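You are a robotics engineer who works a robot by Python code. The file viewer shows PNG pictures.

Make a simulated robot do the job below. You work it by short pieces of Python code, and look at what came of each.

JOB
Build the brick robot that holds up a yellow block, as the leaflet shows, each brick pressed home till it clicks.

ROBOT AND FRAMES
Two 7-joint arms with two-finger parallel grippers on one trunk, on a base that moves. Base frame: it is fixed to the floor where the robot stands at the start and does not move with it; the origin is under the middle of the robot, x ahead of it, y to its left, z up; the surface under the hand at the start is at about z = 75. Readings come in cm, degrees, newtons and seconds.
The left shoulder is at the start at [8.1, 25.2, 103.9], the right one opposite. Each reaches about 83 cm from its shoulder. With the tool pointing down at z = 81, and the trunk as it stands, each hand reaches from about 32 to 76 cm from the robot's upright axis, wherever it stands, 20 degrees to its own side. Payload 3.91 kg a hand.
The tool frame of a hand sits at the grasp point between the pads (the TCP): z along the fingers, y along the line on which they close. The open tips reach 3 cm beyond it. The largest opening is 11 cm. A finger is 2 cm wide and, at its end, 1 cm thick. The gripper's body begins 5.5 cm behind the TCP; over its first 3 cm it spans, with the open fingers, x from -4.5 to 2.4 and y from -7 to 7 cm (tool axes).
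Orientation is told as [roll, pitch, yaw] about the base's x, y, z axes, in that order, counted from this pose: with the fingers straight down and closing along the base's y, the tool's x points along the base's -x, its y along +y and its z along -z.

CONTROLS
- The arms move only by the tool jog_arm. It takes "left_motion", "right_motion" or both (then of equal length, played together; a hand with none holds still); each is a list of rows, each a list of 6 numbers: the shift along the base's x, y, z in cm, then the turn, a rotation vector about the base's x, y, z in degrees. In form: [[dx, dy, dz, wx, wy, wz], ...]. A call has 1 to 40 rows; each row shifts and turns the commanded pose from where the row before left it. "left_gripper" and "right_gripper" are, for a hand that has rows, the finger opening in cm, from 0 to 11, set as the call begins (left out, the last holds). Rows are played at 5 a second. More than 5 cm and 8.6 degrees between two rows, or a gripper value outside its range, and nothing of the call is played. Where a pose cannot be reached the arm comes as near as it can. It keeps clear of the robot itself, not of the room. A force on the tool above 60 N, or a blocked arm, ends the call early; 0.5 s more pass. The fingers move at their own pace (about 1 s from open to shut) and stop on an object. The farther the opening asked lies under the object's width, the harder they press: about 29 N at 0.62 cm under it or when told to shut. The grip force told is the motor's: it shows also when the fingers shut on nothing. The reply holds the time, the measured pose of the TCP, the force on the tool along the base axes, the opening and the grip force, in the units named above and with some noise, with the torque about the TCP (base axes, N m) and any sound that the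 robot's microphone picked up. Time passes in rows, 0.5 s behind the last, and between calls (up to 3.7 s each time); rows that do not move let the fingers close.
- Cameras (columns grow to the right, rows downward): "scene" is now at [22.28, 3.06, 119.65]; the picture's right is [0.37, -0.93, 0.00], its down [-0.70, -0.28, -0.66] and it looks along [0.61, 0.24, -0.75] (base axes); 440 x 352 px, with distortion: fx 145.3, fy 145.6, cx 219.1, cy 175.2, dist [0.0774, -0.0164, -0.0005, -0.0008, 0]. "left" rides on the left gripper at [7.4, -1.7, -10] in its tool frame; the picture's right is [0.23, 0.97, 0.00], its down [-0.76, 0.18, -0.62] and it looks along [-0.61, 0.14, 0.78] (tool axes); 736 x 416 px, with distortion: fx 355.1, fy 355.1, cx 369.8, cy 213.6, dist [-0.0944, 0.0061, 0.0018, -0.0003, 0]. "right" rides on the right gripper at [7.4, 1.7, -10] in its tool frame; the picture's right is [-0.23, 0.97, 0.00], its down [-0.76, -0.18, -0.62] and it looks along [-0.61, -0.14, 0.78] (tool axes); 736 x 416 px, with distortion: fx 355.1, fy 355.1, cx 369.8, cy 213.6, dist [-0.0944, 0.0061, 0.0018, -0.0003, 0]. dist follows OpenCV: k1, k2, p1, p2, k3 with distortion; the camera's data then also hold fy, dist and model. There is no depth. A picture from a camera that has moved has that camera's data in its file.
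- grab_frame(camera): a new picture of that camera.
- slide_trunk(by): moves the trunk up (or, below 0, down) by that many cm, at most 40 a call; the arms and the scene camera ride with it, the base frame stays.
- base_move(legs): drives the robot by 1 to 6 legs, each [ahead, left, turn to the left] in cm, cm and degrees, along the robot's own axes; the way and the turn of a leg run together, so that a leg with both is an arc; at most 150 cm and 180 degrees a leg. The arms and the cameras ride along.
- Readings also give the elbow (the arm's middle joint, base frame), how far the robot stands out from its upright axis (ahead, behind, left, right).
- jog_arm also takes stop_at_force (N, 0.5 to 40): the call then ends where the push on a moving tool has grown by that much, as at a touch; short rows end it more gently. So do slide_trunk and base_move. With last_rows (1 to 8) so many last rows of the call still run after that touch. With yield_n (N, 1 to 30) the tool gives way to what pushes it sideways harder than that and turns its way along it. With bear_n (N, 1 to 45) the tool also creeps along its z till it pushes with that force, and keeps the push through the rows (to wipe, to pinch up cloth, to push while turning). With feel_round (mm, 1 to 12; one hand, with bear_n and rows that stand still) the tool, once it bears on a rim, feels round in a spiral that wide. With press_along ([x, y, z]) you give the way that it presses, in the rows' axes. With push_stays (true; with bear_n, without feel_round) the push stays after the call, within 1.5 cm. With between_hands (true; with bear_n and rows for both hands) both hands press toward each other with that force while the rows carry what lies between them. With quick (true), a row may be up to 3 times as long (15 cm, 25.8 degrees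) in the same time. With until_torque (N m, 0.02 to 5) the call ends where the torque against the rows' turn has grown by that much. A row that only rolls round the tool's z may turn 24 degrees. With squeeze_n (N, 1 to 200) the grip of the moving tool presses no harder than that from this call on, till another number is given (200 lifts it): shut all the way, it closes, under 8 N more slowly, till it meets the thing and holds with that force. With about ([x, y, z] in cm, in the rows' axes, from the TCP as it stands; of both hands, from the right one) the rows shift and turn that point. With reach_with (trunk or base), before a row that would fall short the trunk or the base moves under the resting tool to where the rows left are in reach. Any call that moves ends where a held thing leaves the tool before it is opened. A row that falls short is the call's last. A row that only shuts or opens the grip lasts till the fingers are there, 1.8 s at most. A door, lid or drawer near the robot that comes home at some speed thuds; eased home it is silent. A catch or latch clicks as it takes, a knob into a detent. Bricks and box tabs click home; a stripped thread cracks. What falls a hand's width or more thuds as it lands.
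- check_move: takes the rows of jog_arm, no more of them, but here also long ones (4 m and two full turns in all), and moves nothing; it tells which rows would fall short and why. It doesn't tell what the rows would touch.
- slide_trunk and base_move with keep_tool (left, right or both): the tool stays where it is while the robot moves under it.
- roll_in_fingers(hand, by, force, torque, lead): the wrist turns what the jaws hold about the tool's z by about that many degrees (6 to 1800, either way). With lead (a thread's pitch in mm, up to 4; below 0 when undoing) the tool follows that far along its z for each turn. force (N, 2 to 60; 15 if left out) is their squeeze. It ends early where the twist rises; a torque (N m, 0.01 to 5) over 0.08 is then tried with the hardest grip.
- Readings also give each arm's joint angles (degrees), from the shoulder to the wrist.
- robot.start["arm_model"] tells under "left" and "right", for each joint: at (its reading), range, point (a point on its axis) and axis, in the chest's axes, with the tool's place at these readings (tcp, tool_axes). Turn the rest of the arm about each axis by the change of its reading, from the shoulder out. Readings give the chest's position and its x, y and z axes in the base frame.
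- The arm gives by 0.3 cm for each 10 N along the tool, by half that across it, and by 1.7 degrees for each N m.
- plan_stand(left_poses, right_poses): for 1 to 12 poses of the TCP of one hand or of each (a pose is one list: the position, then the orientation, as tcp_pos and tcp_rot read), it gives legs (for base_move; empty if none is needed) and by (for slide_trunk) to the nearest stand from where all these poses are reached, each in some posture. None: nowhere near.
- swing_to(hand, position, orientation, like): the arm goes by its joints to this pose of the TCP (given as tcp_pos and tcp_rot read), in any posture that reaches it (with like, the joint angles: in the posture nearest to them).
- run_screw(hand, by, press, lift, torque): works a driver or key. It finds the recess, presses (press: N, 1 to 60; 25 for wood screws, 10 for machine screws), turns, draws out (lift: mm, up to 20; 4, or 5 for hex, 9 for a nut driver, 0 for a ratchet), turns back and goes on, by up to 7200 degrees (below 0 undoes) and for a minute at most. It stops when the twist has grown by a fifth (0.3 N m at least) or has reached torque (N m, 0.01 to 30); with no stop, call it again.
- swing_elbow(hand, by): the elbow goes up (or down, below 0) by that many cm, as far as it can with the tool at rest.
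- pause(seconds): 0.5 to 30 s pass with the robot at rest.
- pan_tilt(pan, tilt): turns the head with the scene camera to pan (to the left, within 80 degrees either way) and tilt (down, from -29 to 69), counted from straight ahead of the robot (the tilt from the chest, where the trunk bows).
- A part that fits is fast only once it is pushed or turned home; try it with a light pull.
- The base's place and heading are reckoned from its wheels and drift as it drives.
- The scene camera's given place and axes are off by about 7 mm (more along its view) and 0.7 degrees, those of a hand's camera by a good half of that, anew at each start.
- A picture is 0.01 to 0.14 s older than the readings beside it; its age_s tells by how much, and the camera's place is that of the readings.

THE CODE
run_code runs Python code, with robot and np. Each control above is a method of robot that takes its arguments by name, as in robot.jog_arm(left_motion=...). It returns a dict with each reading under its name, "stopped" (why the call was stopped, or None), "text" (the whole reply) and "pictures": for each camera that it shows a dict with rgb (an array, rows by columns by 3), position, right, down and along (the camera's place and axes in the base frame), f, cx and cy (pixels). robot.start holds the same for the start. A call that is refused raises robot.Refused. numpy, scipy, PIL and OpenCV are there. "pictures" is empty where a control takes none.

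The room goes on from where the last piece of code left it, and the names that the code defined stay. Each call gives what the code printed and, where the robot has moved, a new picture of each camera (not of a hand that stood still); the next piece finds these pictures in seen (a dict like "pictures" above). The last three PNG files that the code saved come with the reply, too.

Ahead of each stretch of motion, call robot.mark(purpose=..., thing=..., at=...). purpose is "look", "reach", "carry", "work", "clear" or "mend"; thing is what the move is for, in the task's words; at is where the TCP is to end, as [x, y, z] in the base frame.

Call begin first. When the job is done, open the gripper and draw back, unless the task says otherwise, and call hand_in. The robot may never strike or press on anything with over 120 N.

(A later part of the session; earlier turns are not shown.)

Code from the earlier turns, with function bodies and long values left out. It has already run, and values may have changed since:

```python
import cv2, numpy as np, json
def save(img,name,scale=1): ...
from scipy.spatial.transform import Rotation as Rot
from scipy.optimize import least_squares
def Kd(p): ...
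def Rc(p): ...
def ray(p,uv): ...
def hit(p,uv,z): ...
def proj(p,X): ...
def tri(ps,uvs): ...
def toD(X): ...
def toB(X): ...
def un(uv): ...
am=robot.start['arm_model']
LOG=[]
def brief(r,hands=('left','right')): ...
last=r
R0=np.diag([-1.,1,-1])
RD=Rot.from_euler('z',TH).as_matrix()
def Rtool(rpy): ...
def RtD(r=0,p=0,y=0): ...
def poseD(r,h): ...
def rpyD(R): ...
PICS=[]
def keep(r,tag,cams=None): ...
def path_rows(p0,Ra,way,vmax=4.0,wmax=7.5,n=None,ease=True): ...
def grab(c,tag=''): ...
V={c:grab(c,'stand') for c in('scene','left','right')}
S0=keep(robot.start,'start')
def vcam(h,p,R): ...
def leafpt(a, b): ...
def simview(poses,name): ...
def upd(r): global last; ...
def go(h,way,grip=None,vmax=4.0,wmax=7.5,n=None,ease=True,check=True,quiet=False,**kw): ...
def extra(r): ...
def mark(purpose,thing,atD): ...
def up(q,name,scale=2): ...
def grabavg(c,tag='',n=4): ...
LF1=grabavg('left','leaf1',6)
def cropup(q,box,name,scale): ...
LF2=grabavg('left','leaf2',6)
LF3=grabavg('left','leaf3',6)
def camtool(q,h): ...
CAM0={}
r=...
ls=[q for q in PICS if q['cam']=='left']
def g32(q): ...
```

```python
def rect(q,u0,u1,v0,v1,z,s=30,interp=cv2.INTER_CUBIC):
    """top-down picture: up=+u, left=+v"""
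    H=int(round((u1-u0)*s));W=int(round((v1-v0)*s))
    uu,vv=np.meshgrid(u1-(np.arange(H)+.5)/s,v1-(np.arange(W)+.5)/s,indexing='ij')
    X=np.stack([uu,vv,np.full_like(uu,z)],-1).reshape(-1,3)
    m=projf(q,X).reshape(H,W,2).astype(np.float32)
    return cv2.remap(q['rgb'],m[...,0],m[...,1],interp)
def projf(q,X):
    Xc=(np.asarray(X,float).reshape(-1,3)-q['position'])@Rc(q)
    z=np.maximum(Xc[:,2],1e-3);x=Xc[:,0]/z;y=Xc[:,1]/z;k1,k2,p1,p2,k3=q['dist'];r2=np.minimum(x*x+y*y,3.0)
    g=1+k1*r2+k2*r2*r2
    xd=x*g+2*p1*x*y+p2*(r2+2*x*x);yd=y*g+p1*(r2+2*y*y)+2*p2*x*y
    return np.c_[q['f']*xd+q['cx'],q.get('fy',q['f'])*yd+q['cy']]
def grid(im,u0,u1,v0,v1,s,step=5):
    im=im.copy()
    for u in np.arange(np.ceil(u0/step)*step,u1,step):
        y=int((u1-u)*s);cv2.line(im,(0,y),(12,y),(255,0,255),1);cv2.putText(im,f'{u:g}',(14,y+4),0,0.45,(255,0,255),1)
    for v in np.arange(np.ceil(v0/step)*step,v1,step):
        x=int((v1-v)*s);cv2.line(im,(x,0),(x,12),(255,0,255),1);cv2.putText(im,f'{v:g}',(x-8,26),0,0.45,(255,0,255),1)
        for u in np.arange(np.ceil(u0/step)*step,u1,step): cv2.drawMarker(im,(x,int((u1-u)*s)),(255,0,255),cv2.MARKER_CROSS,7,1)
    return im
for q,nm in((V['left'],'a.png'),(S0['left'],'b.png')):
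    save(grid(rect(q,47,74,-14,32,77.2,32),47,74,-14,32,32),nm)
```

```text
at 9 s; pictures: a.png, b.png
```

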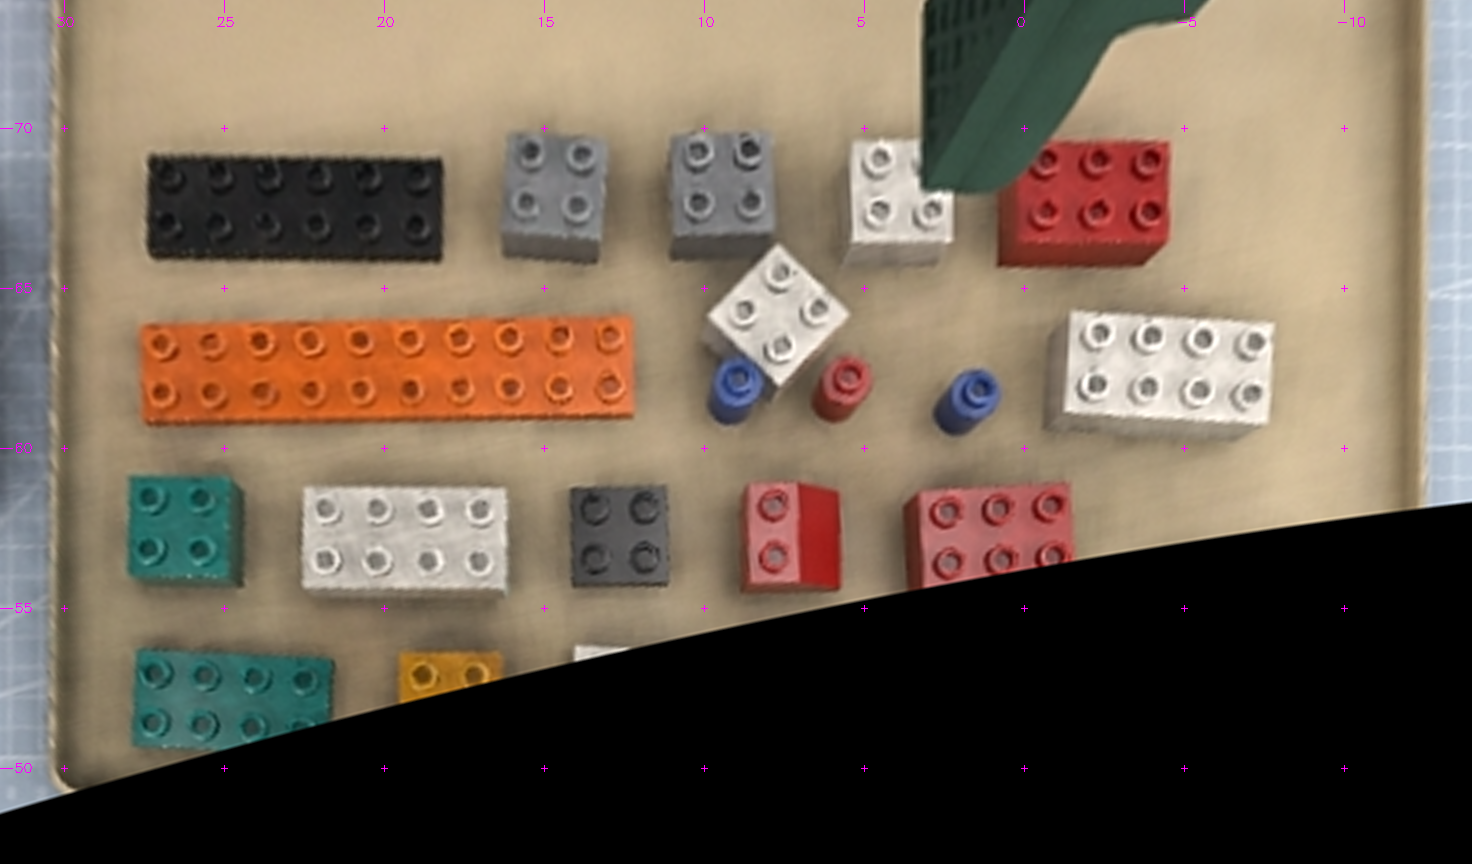

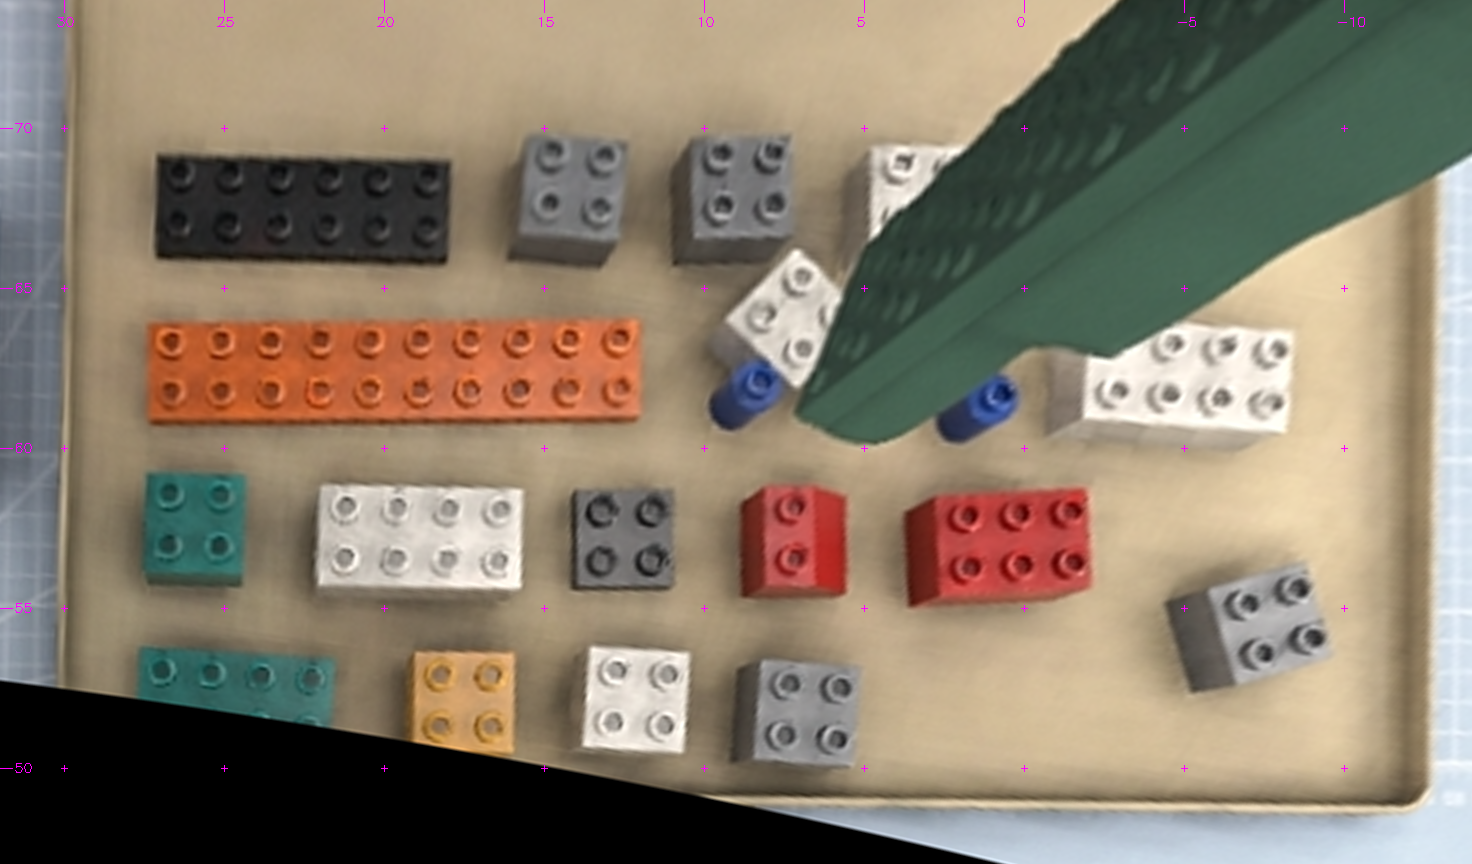

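```python
def longrows(h,way):
    p,R=poseD(last,h);rows=[]
    for w in way:
        rows.append(np.r_[RD@(np.array(w[0])-p),RD@np.degrees(Rot.from_matrix(w[1]@R.T).as_rotvec())].tolist());p=np.array(w[0],float);R=w[1]
    return rows
Y0=RtD(0,0,0);YM=RtD(0,0,-90);YP=RtD(0,0,90)
way=[([68,-2.3,87],Y0),([68,-2.3,78.7],Y0),([68,-2.3,86],Y0),([65,-31,84],YM),([65,-37,79],YM),([65.7,-40.5,97],YM),([65.7,-28,97],YM),
     ([68,22,86],YM),([68,22,78],YM),([68,22,86],YM),([52,25,86],YM),([52,25,78],YM),([52,25,86],YM),([54,-8,86],RtD(0,0,-75)),([54,-8,78],RtD(0,0,-75))]
print(robot.check_move(left_motion=longrows('left',way))['text'])
way=[([65.7,-50,90],YP),([65.7,-40,82],YP)]
print(robot.check_move(right_motion=longrows('right',way))['text'])
way=[([65.7,-52,90],RtD(0,-70,90)),([65.7,-42,84],RtD(0,-85,90))]
print(robot.check_move(right_motion=longrows('right',way))['text'])
```

```text
left hand would fall short: row 4, 5, 6, 7, 8 (row 4: joint 2 at its end (1 is at the shoulder); short by 18.8 cm and 58.0 degrees; another posture of the arm reaches the last pose; with reach_with the robot looks for a place from which the rows are in reach)
right hand would fall short: row 1, 2 (row 1: joint 6, 7 at its end (1 is at the shoulder); short by 9.5 cm and 30.0 degrees; another posture of the arm reaches the last pose; with reach_with the robot looks for a place from which the rows are in reach)
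right hand would fall short: row 1, 2 (row 1: joint 7 at its end (1 is at the shoulder); short by 11.6 cm and 42.0 degrees; another posture of the arm reaches the last pose; with reach_with the robot looks for a place from which the rows are in reach)
at 9 s; pictures: scene
```

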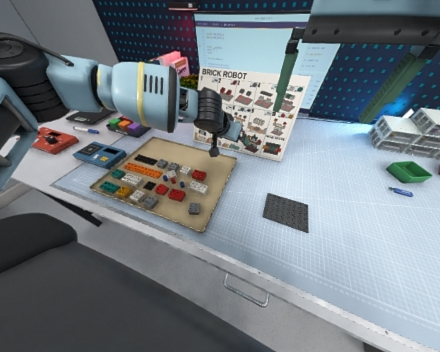

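```python
def chestD(r):
    p=toD(r['chest position'])[0];A=RD.T@np.array(r['chest axes']).T
    U,_,Vt=np.linalg.svd(A);return p,U@Vt
def fk(h,q,r=None,pts=False):
    m=am[h];R=np.eye(3);t=np.zeros(3);P_=[]
    for i in range(7):
        a=np.array(m['axis'][i]);a=a/np.linalg.norm(a);p=np.array(m['point'][i])
        P_.append(R@p+t)
        Ri=Rot.from_rotvec(a*np.radians(q[i]-m['at'][i])).as_matrix()
        t=t+R@(p-Ri@p);R=R@Ri
    cp,cR=chestD(r or last)
    T=cR@(R@np.array(m['tcp'])+t)+cp;Rt=cR@R@np.array(m['tool_axes']).T
    if pts: return T,Rt,np.array(P_)@cR.T+cp
    return T,Rt
print(fk('left',last['left_joint angles'])[0],poseD(last,'left')[0])
def ik(h,p,R,q0,w=0.002):
    rg=np.array(am[h]['range']);q0=np.clip(q0,rg[:,0]+.5,rg[:,1]-.5)
    def res(q):
        T,Rt=fk(h,q);return np.r_[T-p,np.degrees(Rot.from_matrix(Rt@R.T).as_rotvec())*.3,w*(q-q0)]
    s=least_squares(res,q0,bounds=(rg[:,0],rg[:,1]),max_nfev=60)
    return s.x,np.linalg.norm(s.fun[:6])
def margin(h,q):
    rg=np.array(am[h]['range']);return np.minimum(q-rg[:,0],rg[:,1]-q)
rng=np.random.default_rng(0)
def sols(h,p,R,n=40):
    rg=np.array(am[h]['range']);out=[]
    for i in range(n):
        q,e=ik(h,np.array(p,float),R,rng.uniform(rg[:,0],rg[:,1]),w=1e-4)
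        if e<0.05: out.append(q)
    return out
np.set_printoptions(precision=1,suppress=True,linewidth=170)
for p,R in(([65.7,-34,80],YM),([68,-2.3,80],Y0)):
    print(p)
    ss=sols('left',p,R,50)
    for q in sorted(ss,key=lambda q:(q[5]>0,q[1])): print(q,'m',margin('left',q).min().round(),'elbow',fk('left',q,pts=True)[2][3])
```

```text
[81.124 -9.624 87.332] [81.109 -9.495 87.35 ]
[65.7, -34, 80]
[  92.    -9.7  -53.5   75.    44.1 -115.   -27. ] m 0.0 elbow [50.8 -9.3 88. ]
[  92.8   -9.1  -54.7   75.    45.7 -114.3  -26.1] m 1.0 elbow [51.  -9.  88.3]
[ 132.7   -3.7 -110.5   75.   104.6  -72.4  -15.3] m 19.0 elbow [ 55.1  -6.3 107.6]
[ 106.    -2.7  -73.8   75.    68.  -101.1  -17.1] m 14.0 elbow [54.1 -5.8 94.2]
[107.8  -2.2 -76.3  75.   70.7 -99.2 -16.4] m 16.0 elbow [54.4 -5.6 95.1]
[108.   -2.2 -76.5  75.   70.9 -99.  -16.4] m 16.0 elbow [54.4 -5.5 95.2]
[116.8  -1.  -88.5  75.   82.8 -89.7 -14.2] m 22.0 elbow [55.3 -5.  99.5]
[ 151.8  -17.1 -139.8   75.   -36.3   51.7  148.9] m 6.0 elbow [ 51.  -13.  116.2]
[  92.    -9.7  -53.5   75.  -135.9  115.   153. ] m 0.0 elbow [50.8 -9.3 88. ]
[  96.8   -6.6  -60.6   75.  -126.8  110.5  157.3] m 5.0 elbow [52.2 -7.8 89.9]
[  98.5   -5.7  -63.1   75.  -123.7  108.7  158.6] m 6.0 elbow [52.6 -7.3 90.7]
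[ 134.5   -4.4 -113.    75.   -72.6   70.4  164.1] m 8.0 elbow [ 54.9  -6.7 108.5]
[ 132.5   -3.7 -110.2   75.   -75.6   72.6  164.7] m 7.0 elbow [ 55.1  -6.3 107.5]
[ 107.2   -2.4  -75.4   75.  -110.3   99.9  163.3] m 9.0 elbow [54.3 -5.7 94.8]
[68, -2.3, 80]
[  85.    34.5  -42.    99.6   60.1 -115.    44.6] m 0.0 elbow [45.9 15.8 87.4]
[  85.    34.5  -42.    99.6   60.1 -115.    44.6] m 0.0 elbow [45.9 15.8 87.4]
[  89.    37.7  -48.5   99.6   64.8 -110.7   47. ] m 4.0 elbow [46.1 17.2 89.3]
[  89.6   38.1  -49.4   99.6   65.4 -110.1   47.3] m 5.0 elbow [46.2 17.4 89.6]
[  94.4   40.9  -56.8   99.6   69.9 -105.5   49.3] m 10.0 elbow [46.4 18.5 91.8]
[  98.    42.5  -62.1   99.6   72.8 -102.3   50.4] m 13.0 elbow [46.6 19.2 93.3]
[ 100.8   43.5  -66.    99.6   74.8 -100.    51.1] m 15.0 elbow [46.7 19.5 94.5]
[ 132.1   44.4 -109.2   99.6   93.8  -75.9   53.5] m 38.0 elbow [ 47.9  19.9 106.3]
[122.4  46.  -95.8  99.6  87.9 -83.4  53.6] m 32.0 elbow [ 47.5  20.5 102.6]
[-29.3 144.9  43.   99.6 109.7 -58.   49.5] m 2.0 elbow [ 48.6  16.1 114.4]
[-27.2 147.   39.4  99.6 112.6 -55.3  48.2] m 0.0 elbow [ 48.7  15.2 115.5]
[-27.1 147.   39.3  99.6 112.7 -55.3  48.2] m 0.0 elbow [ 48.7  15.2 115.5]
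[-27.1 147.   39.3  99.6 112.7 -55.3  48.2] m 0.0 elbow [ 48.7  15.2 115.5]
[ 156.3   29.  -147.    99.6  -61.4   50.5 -134.7] m 0.0 elbow [ 48.8  13.3 117.4]
[  85.    34.5  -42.    99.6 -119.9  115.  -135.4] m 0.0 elbow [45.9 15.8 87.4]
[ 144.    39.8 -126.3   99.6  -77.4   65.4 -128.1] m 21.0 elbow [ 48.3  18.1 111.2]
[ 134.5   43.8 -112.4   99.6  -84.7   74.  -126.7] m 35.0 elbow [ 47.9  19.7 107.2]
[ 123.2   45.9  -96.8   99.6  -91.6   82.9 -126.4] m 32.0 elbow [ 47.5  20.5 102.9]
[ 120.6   46.1  -93.3   99.6  -93.1   84.8 -126.4] m 30.0 elbow [ 47.4  20.5 101.9]
[ 116.2   46.1  -87.4   99.6  -95.6   88.1 -126.7] m 27.0 elbow [ 47.3  20.5 100.3]
[ -33.7  141.6   50.1   99.5  -75.2   63.  -128.8] m 5.0 elbow [ 48.4  17.5 112.3]
[ -27.1  147.    39.3   99.5  -67.3   55.3 -131.8] m 0.0 elbow [ 48.7  15.2 115.5]
[ -27.1  147.    39.3   99.5  -67.3   55.3 -131.8] m 0.0 elbow [ 48.7  15.2 115.5]
[ -27.1  147.    39.3   99.5  -67.3   55.3 -131.8] m 0.0 elbow [ 48.7  15.2 115.5]
at 9 s; pictures: none, as the robot has not moved
```

```python
qn=np.array(last['left_joint angles'])
def simswing(h,qa,qb):
    Ta=fk(h,qa)[0];Tb=fk(h,qb)[0]
    for s in np.linspace(0,1,9):
        T,R,Pp=fk(h,qa+(qb-qa)*s,pts=True);d=Tb-Ta;t=np.clip((T-Ta)@d/(d@d+1e-9),0,1)
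        print(round(s,2),T,'rpy',rpyD(R),'elbow',Pp[3],'wrist',Pp[5],'cam',T+R@CAM0[h]['t'],'dev',np.linalg.norm(T-Ta-t*d).round(1))
qB,e=ik('left',np.array([56.,3,90]),Y0,np.array([105,60,-80,110,85,-90,50.]));print(qB,e)
simswing('left',qn,qB)
qM,e=ik('left',np.array([62.,2,93]),RtD(0,-5,0),qn);print(qM,e)
simswing('left',qM,qB)
```

```text
[ 117.5   65.5  -72.   126.1   95.2 -101.4   60.6] 0.0003399657879269672
0.0 [81.1 -9.6 87.3] rpy [ -0.3 -41.8  -9.7] elbow [ 50.2  15.8 110. ] wrist [ 68.6  -7.4 101.5] cam [68.8 -9.2 89.9] dev 0.0
0.12 [80.   6.7 94. ] rpy [ 13.6 -42.5  -2.9] elbow [ 43.7  20.8 116.3] wrist [ 67.3   2.8 107.6] cam [68.   3.3 95.9] dev 15.2
0.25 [74.  20.1 98.2] rpy [ 16.2 -41.9  11.9] elbow [ 35.9  25.1 118.6] wrist [ 63.2  12.4 111.8] cam [ 63.6  13.4 100.1] dev 25.0
0.38 [66.3 28.  97.8] rpy [ 10.8 -37.2  28.5] elbow [ 28.8  28.5 116.8] wrist [ 58.1  19.5 112.6] cam [ 57.7  19.4 100.9] dev 28.2
0.5 [60.5 29.5 93.7] rpy [  3.5 -27.7  39. ] elbow [ 24.5  30.8 112.1] wrist [ 54.3  23.  110.5] cam [53.2 20.7 99. ] dev 27.1
0.62 [58.  25.2 89.3] rpy [ -2.4 -16.4  39.6] elbow [ 24.   31.8 106.4] wrist [ 53.4  22.4 107.5] cam [51.1 17.9 96.8] dev 22.3
0.75 [57.7 17.5 87.1] rpy [-6.3 -7.3 31.1] elbow [ 27.1  31.6 101.9] wrist [ 54.6  18.  105.8] cam [50.6 12.5 96.2] dev 14.9
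0.88 [57.4  9.2 87.7] rpy [-6.4 -2.3 16.5] elbow [ 32.7  30.2 100.3] wrist [ 56.1  11.  106.5] cam [50.1  6.4 97.5] dev 6.8
1.0 [56.  3. 90.] rpy [-0.  0. -0.] elbow [ 38.6  27.7 102.6] wrist [ 56.   3. 109.] cam [ 48.6   1.3 100. ] dev 0.0
[-26.2 122.1  68.5 115.9 101.7 -84.4  54.8] 0.0007323423846940188
0.0 [62.  2. 93.] rpy [ 0. -5.  0.] elbow [ 40.1  25.3 112.6] wrist [ 60.3   2.  111.9] cam [ 53.8   0.3 102.3] dev 0.0
0.12 [60.2  9.9 94.8] rpy [ 4.3 -6.9 10. ] elbow [ 34.5  27.8 114.3] wrist [ 58.3   8.1 113.6] cam [ 52.3   6.  103.6] dev 8.1
0.25 [57.4 15.6 95. ] rpy [ 4.1 -7.1 19. ] elbow [ 29.3  29.7 113.3] wrist [ 55.6  13.6 113.8] cam [ 50.1  10.6 103.9] dev 13.6
0.38 [54.8 18.4 93.6] rpy [ 1.  -5.2 25.1] elbow [ 25.8  31.1 110.2] wrist [ 53.4  17.3 112.5] cam [ 48.1  13.2 102.8] dev 15.8
0.5 [53.4 18.1 91.3] rpy [-3.2 -2.  26.9] elbow [ 24.7  31.8 106.2] wrist [ 52.4  18.7 110.2] cam [ 47.   13.6 101.1] dev 15.3
0.62 [53.5 15.3 89.3] rpy [-6.9  0.9 24. ] elbow [ 26.1  31.7 102.4] wrist [ 52.9  17.5 108.1] cam [47.1 11.9 99.5] dev 12.5
0.75 [54.4 11.  88.4] rpy [-8.5  2.2 17.4] elbow [ 29.6  31.  100.1] wrist [ 54.3  13.9 107.2] cam [47.8  8.7 98.8] dev 8.3
0.88 [55.4  6.5 88.7] rpy [-6.5  1.6  8.7] elbow [ 34.1  29.6 100. ] wrist [ 55.6   8.7 107.6] cam [48.4  4.9 99.1] dev 3.8
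1.0 [56.  3. 90.] rpy [-0.  0. -0.] elbow [ 38.6  27.7 102.6] wrist [ 56.   3. 109.] cam [ 48.6   1.3 100. ] dev 0.0
at 9 s; pictures: none, as the robot has not moved
```

```python
np.set_printoptions(precision=2,suppress=True,linewidth=170)
def grabT(c,tag='',n=3):
    q=grabavg(c,tag,n)
    if c in('left','right'): q['tcp']=poseD(last,c);q['gap']=last[c+'_finger_gap']
    return q
mark('reach','red 2x3 brick',[57.3,1.1,88])
go('left',[([58,7,94],RtD(0,0,0))],grip=6.5)
T1=grabT('left','tray1')
qB,e=ik('left',np.array([57.3,1.1,88]),Y0,np.array([105,55,-75,115,85,-95,55.]));print(qB,e)
simswing('left',np.array(last['left_joint angles']),qB)
up(T1,'a.png')
```

```text
t=11.1 stopped=None
 left: D[58.01  7.06 94.04] rot[0.0, -0.2, 21.6] F[0.4, 0.6, -0.2] T[-0.03, -0.02, 0.01] gap 6.47 grip 0.0 q[-16.9, 113.7, 61.2, 118.7, 106.5, -89.6, 47.9]
  >> left joints allow a turn about the tool's z of: [220.0, -120.0]
[ 112.57   60.78  -69.68  124.14   91.26 -101.69   62.35] 0.00021052181024766196
0.0 [57.94  7.05 93.93] rpy [ 0.02 -0.22 -0.42] elbow [ 35.29  28.07 112.21] wrist [ 57.86   7.04 112.93] cam [ 50.48   5.4  103.9 ] dev 0.0
0.12 [56.19 12.72 94.15] rpy [ 1.52 -1.3   9.38] elbow [ 30.59  29.83 111.86] wrist [ 55.85  12.14 113.14] cam [ 48.99   9.54 103.93] dev 5.9
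0.25 [54.23 16.25 93.08] rpy [-0.06 -1.06 17.07] elbow [ 26.99  31.1  109.6 ] wrist [ 53.89  16.16 112.08] cam [ 47.47  12.41 102.95] dev 10.0
0.38 [52.94 17.3  91.03] rpy [-3.29  0.51 21.54] elbow [ 25.18  31.79 106.11] wrist [ 52.7   18.38 110.  ] cam [ 46.56  13.57 101.18] dev 11.8
0.5 [52.8  16.   88.77] rpy [-6.78  2.59 22.22] elbow [ 25.48  31.86 102.31] wrist [ 52.74  18.4  107.62] cam [46.57 12.91 99.23] dev 11.5
0.62 [53.65 12.85 87.1 ] rpy [-9.31  4.07 19.32] elbow [27.81 31.3  99.18] wrist [ 53.9   16.19 105.8 ] cam [47.39 10.59 97.74] dev 9.9
0.75 [54.99  8.68 86.47] rpy [-9.68  4.12 13.77] elbow [31.68 30.14 97.56] wrist [ 55.55  12.1  105.15] cam [48.53  7.1  97.11] dev 7.0
0.88 [56.28  4.44 86.86] rpy [-6.8   2.61  6.9 ] elbow [36.29 28.45 98.02] wrist [ 56.87   6.78 105.7 ] cam [49.46  3.11 97.31] dev 3.4
1.0 [57.3  1.1 88. ] rpy [-0.  0. -0.] elbow [ 40.69  26.34 100.71] wrist [ 57.3   1.1 107. ] cam [49.9 -0.6 98. ] dev 0.0
at 11 s; pictures: scene, left, a.png
```

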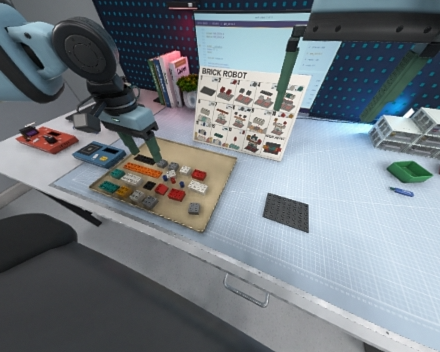

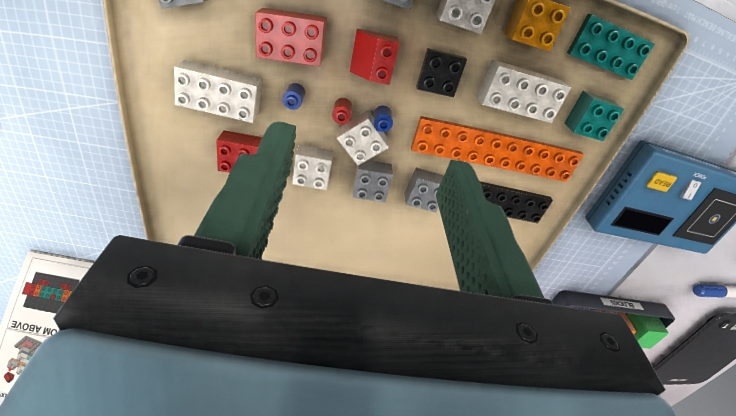

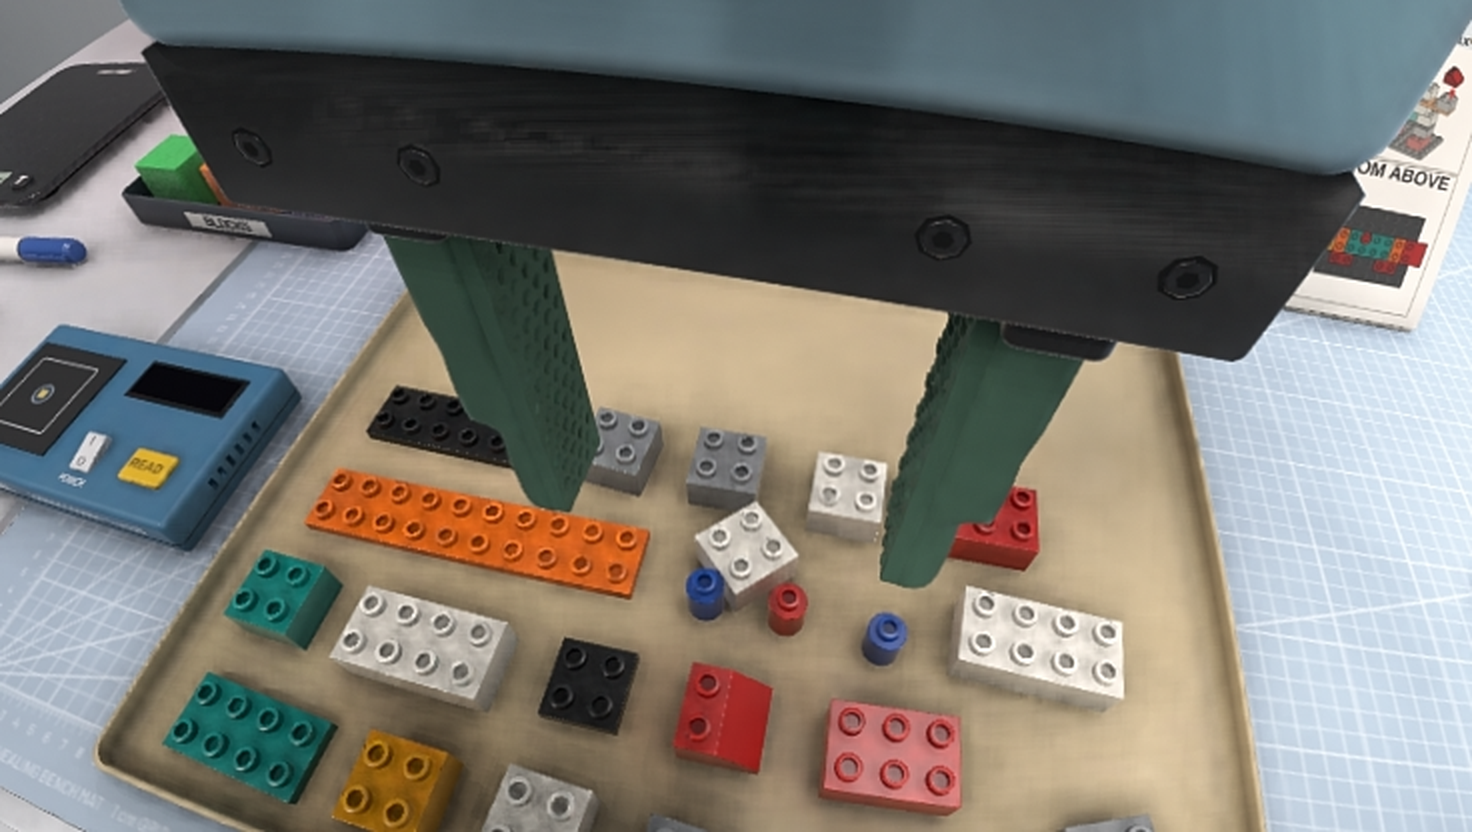

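```python
def rpyB(R): return [float(x) for x in Rot.from_matrix(RD@R@R0).as_euler('xyz',degrees=True)]
r=upd(robot.swing_to(hand='left',position=[float(x) for x in toB([57.3,1.1,88])[0]],orientation=rpyB(Y0),like=[float(x) for x in qB]))
brief(r);extra(r)
T2=grabT('left','tray2');up(T2,'a.png')
way=[([57.3,1.1,78.7],Y0),([57.3,1.1,86],Y0),([65,-31,84],YM),([65,-37,79],YM),([65.7,-40.5,97],YM),([65.7,-28,97],YM),
     ([68,22,86],YM),([68,22,78],YM),([68,22,86],YM),([52,25,86],YM),([52,25,78],YM),([52,25,86],YM),([54,-8,86],RtD(0,0,-75)),([54,-8,78],RtD(0,0,-75))]
print(robot.check_move(left_motion=longrows('left',way))['text'])
```

```text
t=16.7 stopped=None
 left: D[57.27  1.1  88.04] rot[-0.1, 0.4, 22.0] F[-0.8, 0.7, 0.2] T[0.0, 0.0, 0.01] gap 6.47 grip 0.1 q[110.1, 60.2, -66.9, 124.0, 90.8, -103.1, 62.5]
 right: D[ 64.07 -28.88 109.39] rot[0.0, 0.0, 22.1] F[0.3, 0.1, 0.3] T[0.0, 0.03, 0.02] gap 11.0 grip 0.0 q[143.9, 10.5, -73.2, 77.7, -73.7, 113.3, -106.5]
left hand would fall short: row 3, 4, 5, 6, 7 (row 3: the arm would meet the other arm; short by 11.7 cm and 32.0 degrees; another posture of the arm reaches the last pose; with reach_with the robot looks for a place from which the rows are in reach)
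at 17 s; pictures: scene, left, a.png
```

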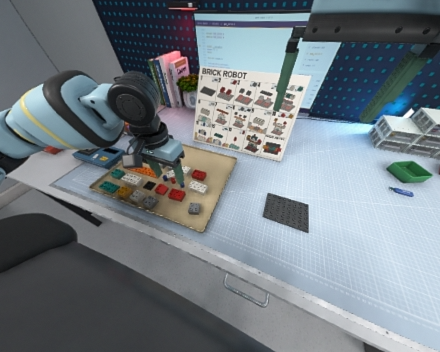

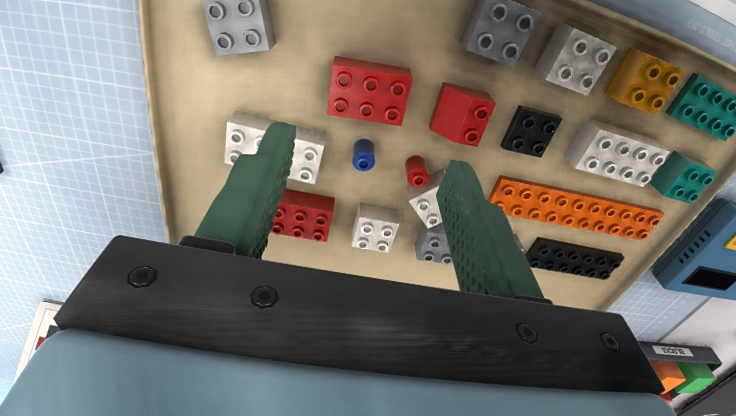

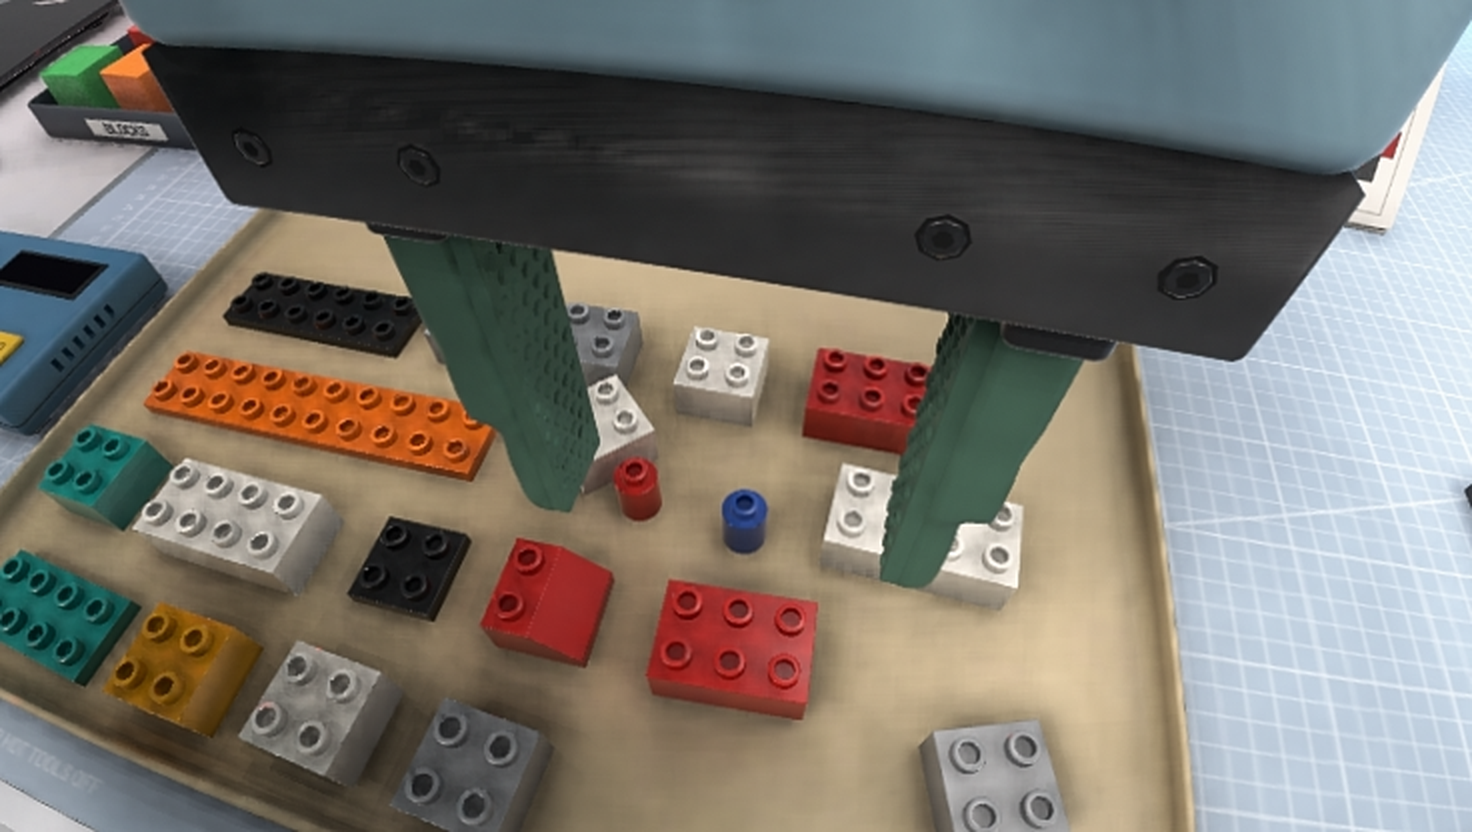

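```python
from scipy.optimize import minimize
from scipy.ndimage import gaussian_filter, map_coordinates
G=dict(P=1.6,HB=1.92,HP=0.64,RS=0.48,HS=0.36,RH=0.3,CL=0.02,RR=0.78)
def Rz(a): return Rot.from_euler('z',a,degrees=True).as_matrix()
class Part:
    def __init__(s,name,nx,ny,kind,u,v,z,yaw=0.):
        s.name,s.nx,s.ny,s.kind=name,nx,ny,kind;s.c=np.array([u,v,z],float);s.R=Rz(yaw)
    @property
    def h(s): return G['HP'] if s.kind=='plate' else G['HB']
    @property
    def yaw(s): return np.degrees(np.arctan2(s.R[1,0],s.R[0,0]))
    def copy(s):
        o=Part(s.name,s.nx,s.ny,s.kind,*s.c);o.R=s.R.copy();return o
    def studs(s):
        L=[((i-(s.nx-1)/2)*G['P'],(j-(s.ny-1)/2)*G['P']) for i in range(s.nx) for j in range(s.ny)]
        if s.kind=='slope': L=[x for x in L if x[1]>0]
        return np.array(L)
    def half(s): return s.nx*G['P']/2-G['CL'],s.ny*G['P']/2-G['CL']
    def edges(s,camloc=None,ds=0.16,bottom=True):
        X=[];T=[];K=[]
        def seg(a,b,k):
            a=np.array(a,float);b=np.array(b,float);L=np.linalg.norm(b-a);n=max(2,int(L/ds))
            for t in (np.arange(n)+.5)/n: X.append(a+t*(b-a));T.append((b-a)/L);K.append(k)
        def circ(x,y,z,r,k):
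            n=max(10,int(2*np.pi*r/ds))
            for t in np.arange(n)*2*np.pi/n: X.append([x+r*np.cos(t),y+r*np.sin(t),z]);T.append([-np.sin(t),np.cos(t),0]);K.append(k)
        a,b=s.half();h=s.h
        if s.kind=='round':
            circ(0,0,h,G['RR'],0)
            if bottom: circ(0,0,0,G['RR'],2)
            if camloc is not None:
                d=np.hypot(*camloc[:2]);t0=np.arctan2(camloc[1],camloc[0])
                if d>G['RR']*1.2:
                    for sg in(1,-1):
                        t=t0+sg*np.arccos(G['RR']/d);x,y=G['RR']*np.cos(t),G['RR']*np.sin(t);seg((x,y,0),(x,y,h),1)
        elif s.kind=='slope':
            hl=G.get('HL',0.4)
            for p,q_ in(((-a,b,h),(a,b,h)),((-a,0,h),(a,0,h)),((a,0,h),(a,b,h)),((-a,0,h),(-a,b,h)),((a,0,h),(a,-b,hl)),((-a,0,h),(-a,-b,hl)),((-a,-b,hl),(a,-b,hl))): seg(p,q_,0)
            for x in(a,-a): seg((x,b,0),(x,b,h),1)
            C=[(a,b),(-a,b),(-a,-b),(a,-b)]
            if bottom:
                for i in range(4): seg((*C[i],0),(*C[(i+1)%4],0),2)
        else:
            C=[(a,b),(-a,b),(-a,-b),(a,-b)]
            for i in range(4):
                seg((*C[i],h),(*C[(i+1)%4],h),0);seg((*C[i],0),(*C[i],h),1)
                if bottom: seg((*C[i],0),(*C[(i+1)%4],0),2)
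        for x,y in s.studs():
            circ(x,y,h+G['HS'],G['RS'],3);circ(x,y,h+G['HS'],G['RH'],4);circ(x,y,h,G['RS'],5)
        return np.array(X),np.array(T),np.array(K)
def raybox(o,D,lo,hi):
    with np.errstate(divide='ignore',invalid='ignore'):
        t1=(lo-o)/D;t2=(hi-o)/D
    tn=np.minimum(t1,t2).max(1);tf=np.maximum(t1,t2).min(1)
    return (tn<tf)&(tn<1)&(tf>0)
def raycyl(o,D,x,y,r,z0,z1):
    ox,oy=o[0]-x,o[1]-y;A=D[:,0]**2+D[:,1]**2+1e-12;B=ox*D[:,0]+oy*D[:,1];C=ox*ox+oy*oy-r*r
    dis=B*B-A*C;sq=np.sqrt(np.maximum(dis,0));ta=(-B-sq)/A;tb=(-B+sq)/A
    with np.errstate(divide='ignore',invalid='ignore'):
        u1=(z0-o[2])/D[:,2];u2=(z1-o[2])/D[:,2]
    tn=np.maximum(ta,np.minimum(u1,u2));tf=np.minimum(tb,np.maximum(u1,u2))
    return (dis>0)&(tn<tf)&(tn<1)&(tf>0)
def occl(pt,cam,X,e=0.012):
    o=(cam-pt.c)@pt.R;D=(X-cam)@pt.R;a,b=pt.half();h=pt.h
    near=raybox(o,D,np.array([-a,-b,0])-.05,np.array([a,b,h+G['HS']])+.05)
    if not near.any(): return near
    if pt.kind=='round': m=raycyl(o,D,0,0,G['RR']-e,e,h-e)
    elif pt.kind=='slope':
        m=raybox(o,D,np.array([-a+e,e,e]),np.array([a-e,b-e,h-e]))
        for f in(0.25,.5,.75,1.): m|=raybox(o,D,np.array([-a+e,-b*f+e,e]),np.array([a-e,e,h-(h-.4)*f-e]))
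    else: m=raybox(o,D,np.array([-a+e,-b+e,e]),np.array([a-e,b-e,h-e]))
    for x,y in pt.studs(): m|=raycyl(o,D,x,y,G['RS']-e,h-0.1,h+G['HS']-e)
    return m
def handmask(q):
    """True where the camera's own gripper is in the picture"""
    if 'hm' in q: return q['hm']
    m=np.zeros(q['rgb'].shape[:2],np.uint8)
    if q['cam']!='scene':
        poly=np.array([(0,416),(0,360),(45,315),(110,230),(140,230),(625,308),(675,390),(736,416)])
        if q['cam']=='right': poly[:,0]=739-poly[:,0];poly[:,1]+=8
        cv2.fillPoly(m,[poly.astype(np.int32)],1)
        g=q.get('gap',11.);C=CAL[q['cam']];qq=dict(q);qq['position']=C['t'];qq['right'],qq['down'],qq['along']=C['R'].T
        for sg in(1,-1):
            for z0,z1,th in((0.2,3.0,1.05),(-5.6,0.4,1.9)):
                pts=[(x,sg*(g/2+y),z) for x in(-1.02,1.02) for y in(-0.02,th) for z in(z0,z1)]
                cv2.fillConvexPoly(m,cv2.convexHull(projf(qq,pts).astype(np.float32)).round().astype(np.int32),1)
        m=cv2.dilate(m,np.ones((5,5),np.uint8))
    q['hm']=m>0;return q['hm']
CAL={h:dict(t=CAM0[h]['t'].copy(),R=CAM0[h]['R'].copy()) for h in CAM0}
def grads(q,sig):
    k=('g',sig)
    if k not in q:
        im=np.sqrt(q['rgb'].astype(np.float32)+4)*16
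        q[k]=np.concatenate([gaussian_filter(im,(sig,sig,0),order=(0,1,0)),gaussian_filter(im,(sig,sig,0),order=(1,0,0))],2)
    return q[k]
def samp(A,uv):
    H,W=A.shape[:2];x=np.clip(uv[:,0],0,W-1.001);y=np.clip(uv[:,1],0,H-1.001);x0=x.astype(int);y0=y.astype(int);fx=(x-x0)[:,None];fy=(y-y0)[:,None]
    return A[y0,x0]*(1-fx)*(1-fy)+A[y0,x0+1]*fx*(1-fy)+A[y0+1,x0]*(1-fx)*fy+A[y0+1,x0+1]*fx*fy
def visible(q,parts,occs=(),mask=True,kinds=None,ds=0.16):
    Xs=[];Ts=[];Ks=[];cam=q['position']
    for pt in parts:
        X,T,K=pt.edges((cam-pt.c)@pt.R,ds);Xs.append(X@pt.R.T+pt.c);Ts.append(T@pt.R.T);Ks.append(K)
    X=np.vstack(Xs);T=np.vstack(Ts);K=np.concatenate(Ks);ok=np.ones(len(X),bool)
    for o in list(parts)+[o for o in occs if o not in parts]: ok&=~occl(o,cam,X)
    uv=projf(q,X);H,W=q['rgb'].shape[:2];ok&=(uv[:,0]>3)&(uv[:,0]<W-4)&(uv[:,1]>3)&(uv[:,1]<H-4)&(((X-cam)@q['along'])>2)
    if mask:
        ii=np.clip(uv.round().astype(int),0,[W-1,H-1]);ok&=~handmask(q)[ii[:,1],ii[:,0]]
    if kinds is not None: ok&=np.isin(K,kinds)
    return X[ok],T[ok],K[ok]
def normals(q,X,T):
    d=projf(q,X+T*0.02)-projf(q,X-T*0.02);d/=np.linalg.norm(d,axis=1)[:,None]+1e-12
    return np.c_[-d[:,1],d[:,0]]
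def escore(q,X,N,sig,M=None):
    g=samp(grads(q,sig),projf(q,X));gn=g[:,:3]*N[:,:1]+g[:,3:]*N[:,1:];gt=g[:,:3]*N[:,1:]-g[:,3:]*N[:,:1]
    return np.mean((np.sum(gn**2,1)+1)**0.35-0.5*(np.sum(gt**2,1)+1)**0.35)
def fitparts(qs,parts,occs=(),dof='xyw',rng_=0.0,wr=0,piv=None,kinds=None,axes=np.eye(3),sigs=(1.3,0.7),verbose=False):
    """moves parts rigidly. dof: x y z, r p w (turns about the axes)"""
    if isinstance(qs,dict): qs=[qs]
    idx=['xyzrpw'.index(c) for c in dof];tot=np.zeros(6)
    for it,sig in enumerate(sigs):
        c0=np.array(piv if piv is not None else parts[0].c+parts[0].R[:,2]*parts[0].h,float)
        data=[]
        for q in qs:
            X,T,K=visible(q,parts,occs,kinds=kinds)
            if len(X)>10: data.append((q,X-c0,normals(q,X,T)))
        if not data: return None
        n=sum(len(d[1]) for d in data)
        def tf(x):
            v=np.zeros(6);v[idx]=x;return axes@v[:3],Rot.from_rotvec(axes@v[3:]*0.35).as_matrix()
        def f(x):
            t,R=tf(x);return -sum(escore(q,X@R.T+c0+t,N,sig)*len(X) for q,X,N in data)/n
        x0=np.zeros(len(idx))
        if it==0 and rng_>0:
            best=(1e9,x0);g=np.arange(-rng_,rng_+1e-6,0.08 if rng_<0.7 else 0.11)
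            for a in g:
                for b in g:
                    for w in ([0] if not wr else np.radians(np.arange(-wr,wr+.1,3))/0.35):
                        x=x0.copy();x[0]=a;x[1]=b
                        if wr: x[-1]=w
                        v=f(x)
                        if v<best[0]: best=(v,x)
            x0=best[1]
        s=minimize(f,x0,method='Nelder-Mead',options=dict(initial_simplex=np.vstack([x0,x0+np.eye(len(idx))*0.04]),xatol=1e-3,fatol=1e-4,maxfev=700))
        t,R=tf(s.x);tot[idx]+=s.x
        for p in parts: p.c=R@(p.c-c0)+c0+t;p.R=R@p.R
    return -s.fun,n
def overlay(q,parts,occs=(),box=None,scale=4,name=None,cols=None,flip=True,gamma=1.0,marg=25,ds=0.1):
    UV=[projf(q,visible(q,[p],list(occs)+list(parts),ds=ds)[0]) for p in parts]
    H,W=q['rgb'].shape[:2]
    if box is None:
        A=np.vstack(UV);box=(max(0,int(A[:,0].min())-marg),max(0,int(A[:,1].min())-marg),min(W,int(A[:,0].max())+marg),min(H,int(A[:,1].max())+marg))
    x0,y0,x1,y1=box
    im=cv2.resize(q['rgb'][y0:y1,x0:x1],None,fx=scale,fy=scale,interpolation=cv2.INTER_CUBIC)
    if gamma!=1: im=(255*(im/255.)**gamma).astype(np.uint8)
    for i,uv in enumerate(UV):
        for p in uv: cv2.circle(im,(int((p[0]-x0+.5)*scale*4),int((p[1]-y0+.5)*scale*4)),4,(cols[i] if cols else (0,255,0)),-1,cv2.LINE_AA,2)
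    if flip and q['cam']!='scene': im=np.ascontiguousarray(im[::-1,::-1])
    if name: save(im,name)
    return im
ZT=75.2
TR={n:Part(n,*a,ZT,y) for n,a,y in[
('black',(2,6,'plate',67.5,22.7),0),('greyA',(2,2,'brick',68.2,14.7),-3),('greyB',(2,2,'brick',68.3,9.4),1),('whiteA',(2,2,'brick',68.0,3.8),0),('redA',(2,3,'brick',68.0,-2.1),1),
('orange',(2,10,'plate',62.4,20.0),1),('whiteB',(2,2,'brick',64.2,7.7),46),('blueA',(1,1,'round',62.1,9.0),0),('redR',(1,1,'round',62.2,5.6),0),('blueB',(1,1,'round',61.8,1.6),0),('white4A',(2,4,'brick',62.5,-4.5),-3),
('teal',(2,2,'brick',57.6,26.3),0),('white4B',(2,4,'brick',57.2,19.4),0),('dark',(2,2,'plate',57.3,12.6),0),('slope',(2,2,'slope',57.4,7.1),0),('redB',(2,3,'brick',57.3,0.9),2),
('tealP',(2,4,'plate',52.1,24.8),-2),('yellow',(2,2,'brick',52.1,17.9),0),('whiteC',(2,2,'brick',52.2,12.6),-2),('greyC',(2,2,'brick',51.8,7.3),-3),('greyD',(2,2,'brick',54.4,-7.0),17)]}
import time;t0=time.time()
for n,p in TR.items():
    s=fitparts(T2,[p],TR.values(),'xy' if p.kind=='round' else 'xyw',rng_=0.64);print(n,p.c,round(p.yaw,1),s)
print(time.time()-t0)
overlay(T2,list(TR.values()),box=(190,0,736,290),scale=3,name='a.png');
```

```text
black [68.29 23.16 75.2 ] -0.3 (np.float64(8.847913752857693), 612)
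greyA [68.2 14.7 75.2] -3.0 None
greyB [68.42  9.53 75.2 ] 1.9 (np.float64(7.140175748516041), 166)
whiteA [68.2   3.92 75.2 ] 0.3 (np.float64(7.722371092594555), 302)
redA [68.21 -2.07 75.2 ] 0.4 (np.float64(9.299697774696124), 311)
orange [63.02 20.16 75.2 ] 1.1 (np.float64(9.233265593488033), 1042)
whiteB [64.3   7.77 75.2 ] 45.5 (np.float64(9.394841275515581), 123)
blueA [62.1  9.  75.2] 0.0 None
redR [62.26  5.63 75.2 ] 0.0 (np.float64(7.829067403945809), 109)
blueB [61.85  1.6  75.2 ] 0.0 (np.float64(8.680538105701684), 109)
white4A [62.68 -4.46 75.2 ] -3.4 (np.float64(8.15550176061606), 242)
teal [57.61 26.43 75.2 ] -0.9 (np.float64(8.20878465449906), 297)
white4B [57.28 19.4  75.2 ] -0.5 (np.float64(8.452879175705531), 516)
dark [57.65 12.63 75.2 ] 0.8 (np.float64(8.823554687690368), 283)
slope [57.49  7.09 75.2 ] 1.7 (np.float64(7.367251297596452), 229)
redB [57.37  0.92 75.2 ] 3.7 (np.float64(7.517736994985256), 385)
tealP [52.22 25.12 75.2 ] -2.6 (np.float64(9.021791030814432), 361)
yellow [52.12 17.98 75.2 ] -0.3 (np.float64(6.945502999505996), 304)
whiteC [52.27 12.6  75.2 ] -3.2 (np.float64(8.320009818252823), 309)
greyC [51.92  7.27 75.2 ] -3.6 (np.float64(6.291147405982273), 251)
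greyD [54.93 -7.15 75.2 ] 17.6 (np.float64(7.508637885057664), 211)
4.19488787651062
at 17 s; pictures: a.png
```

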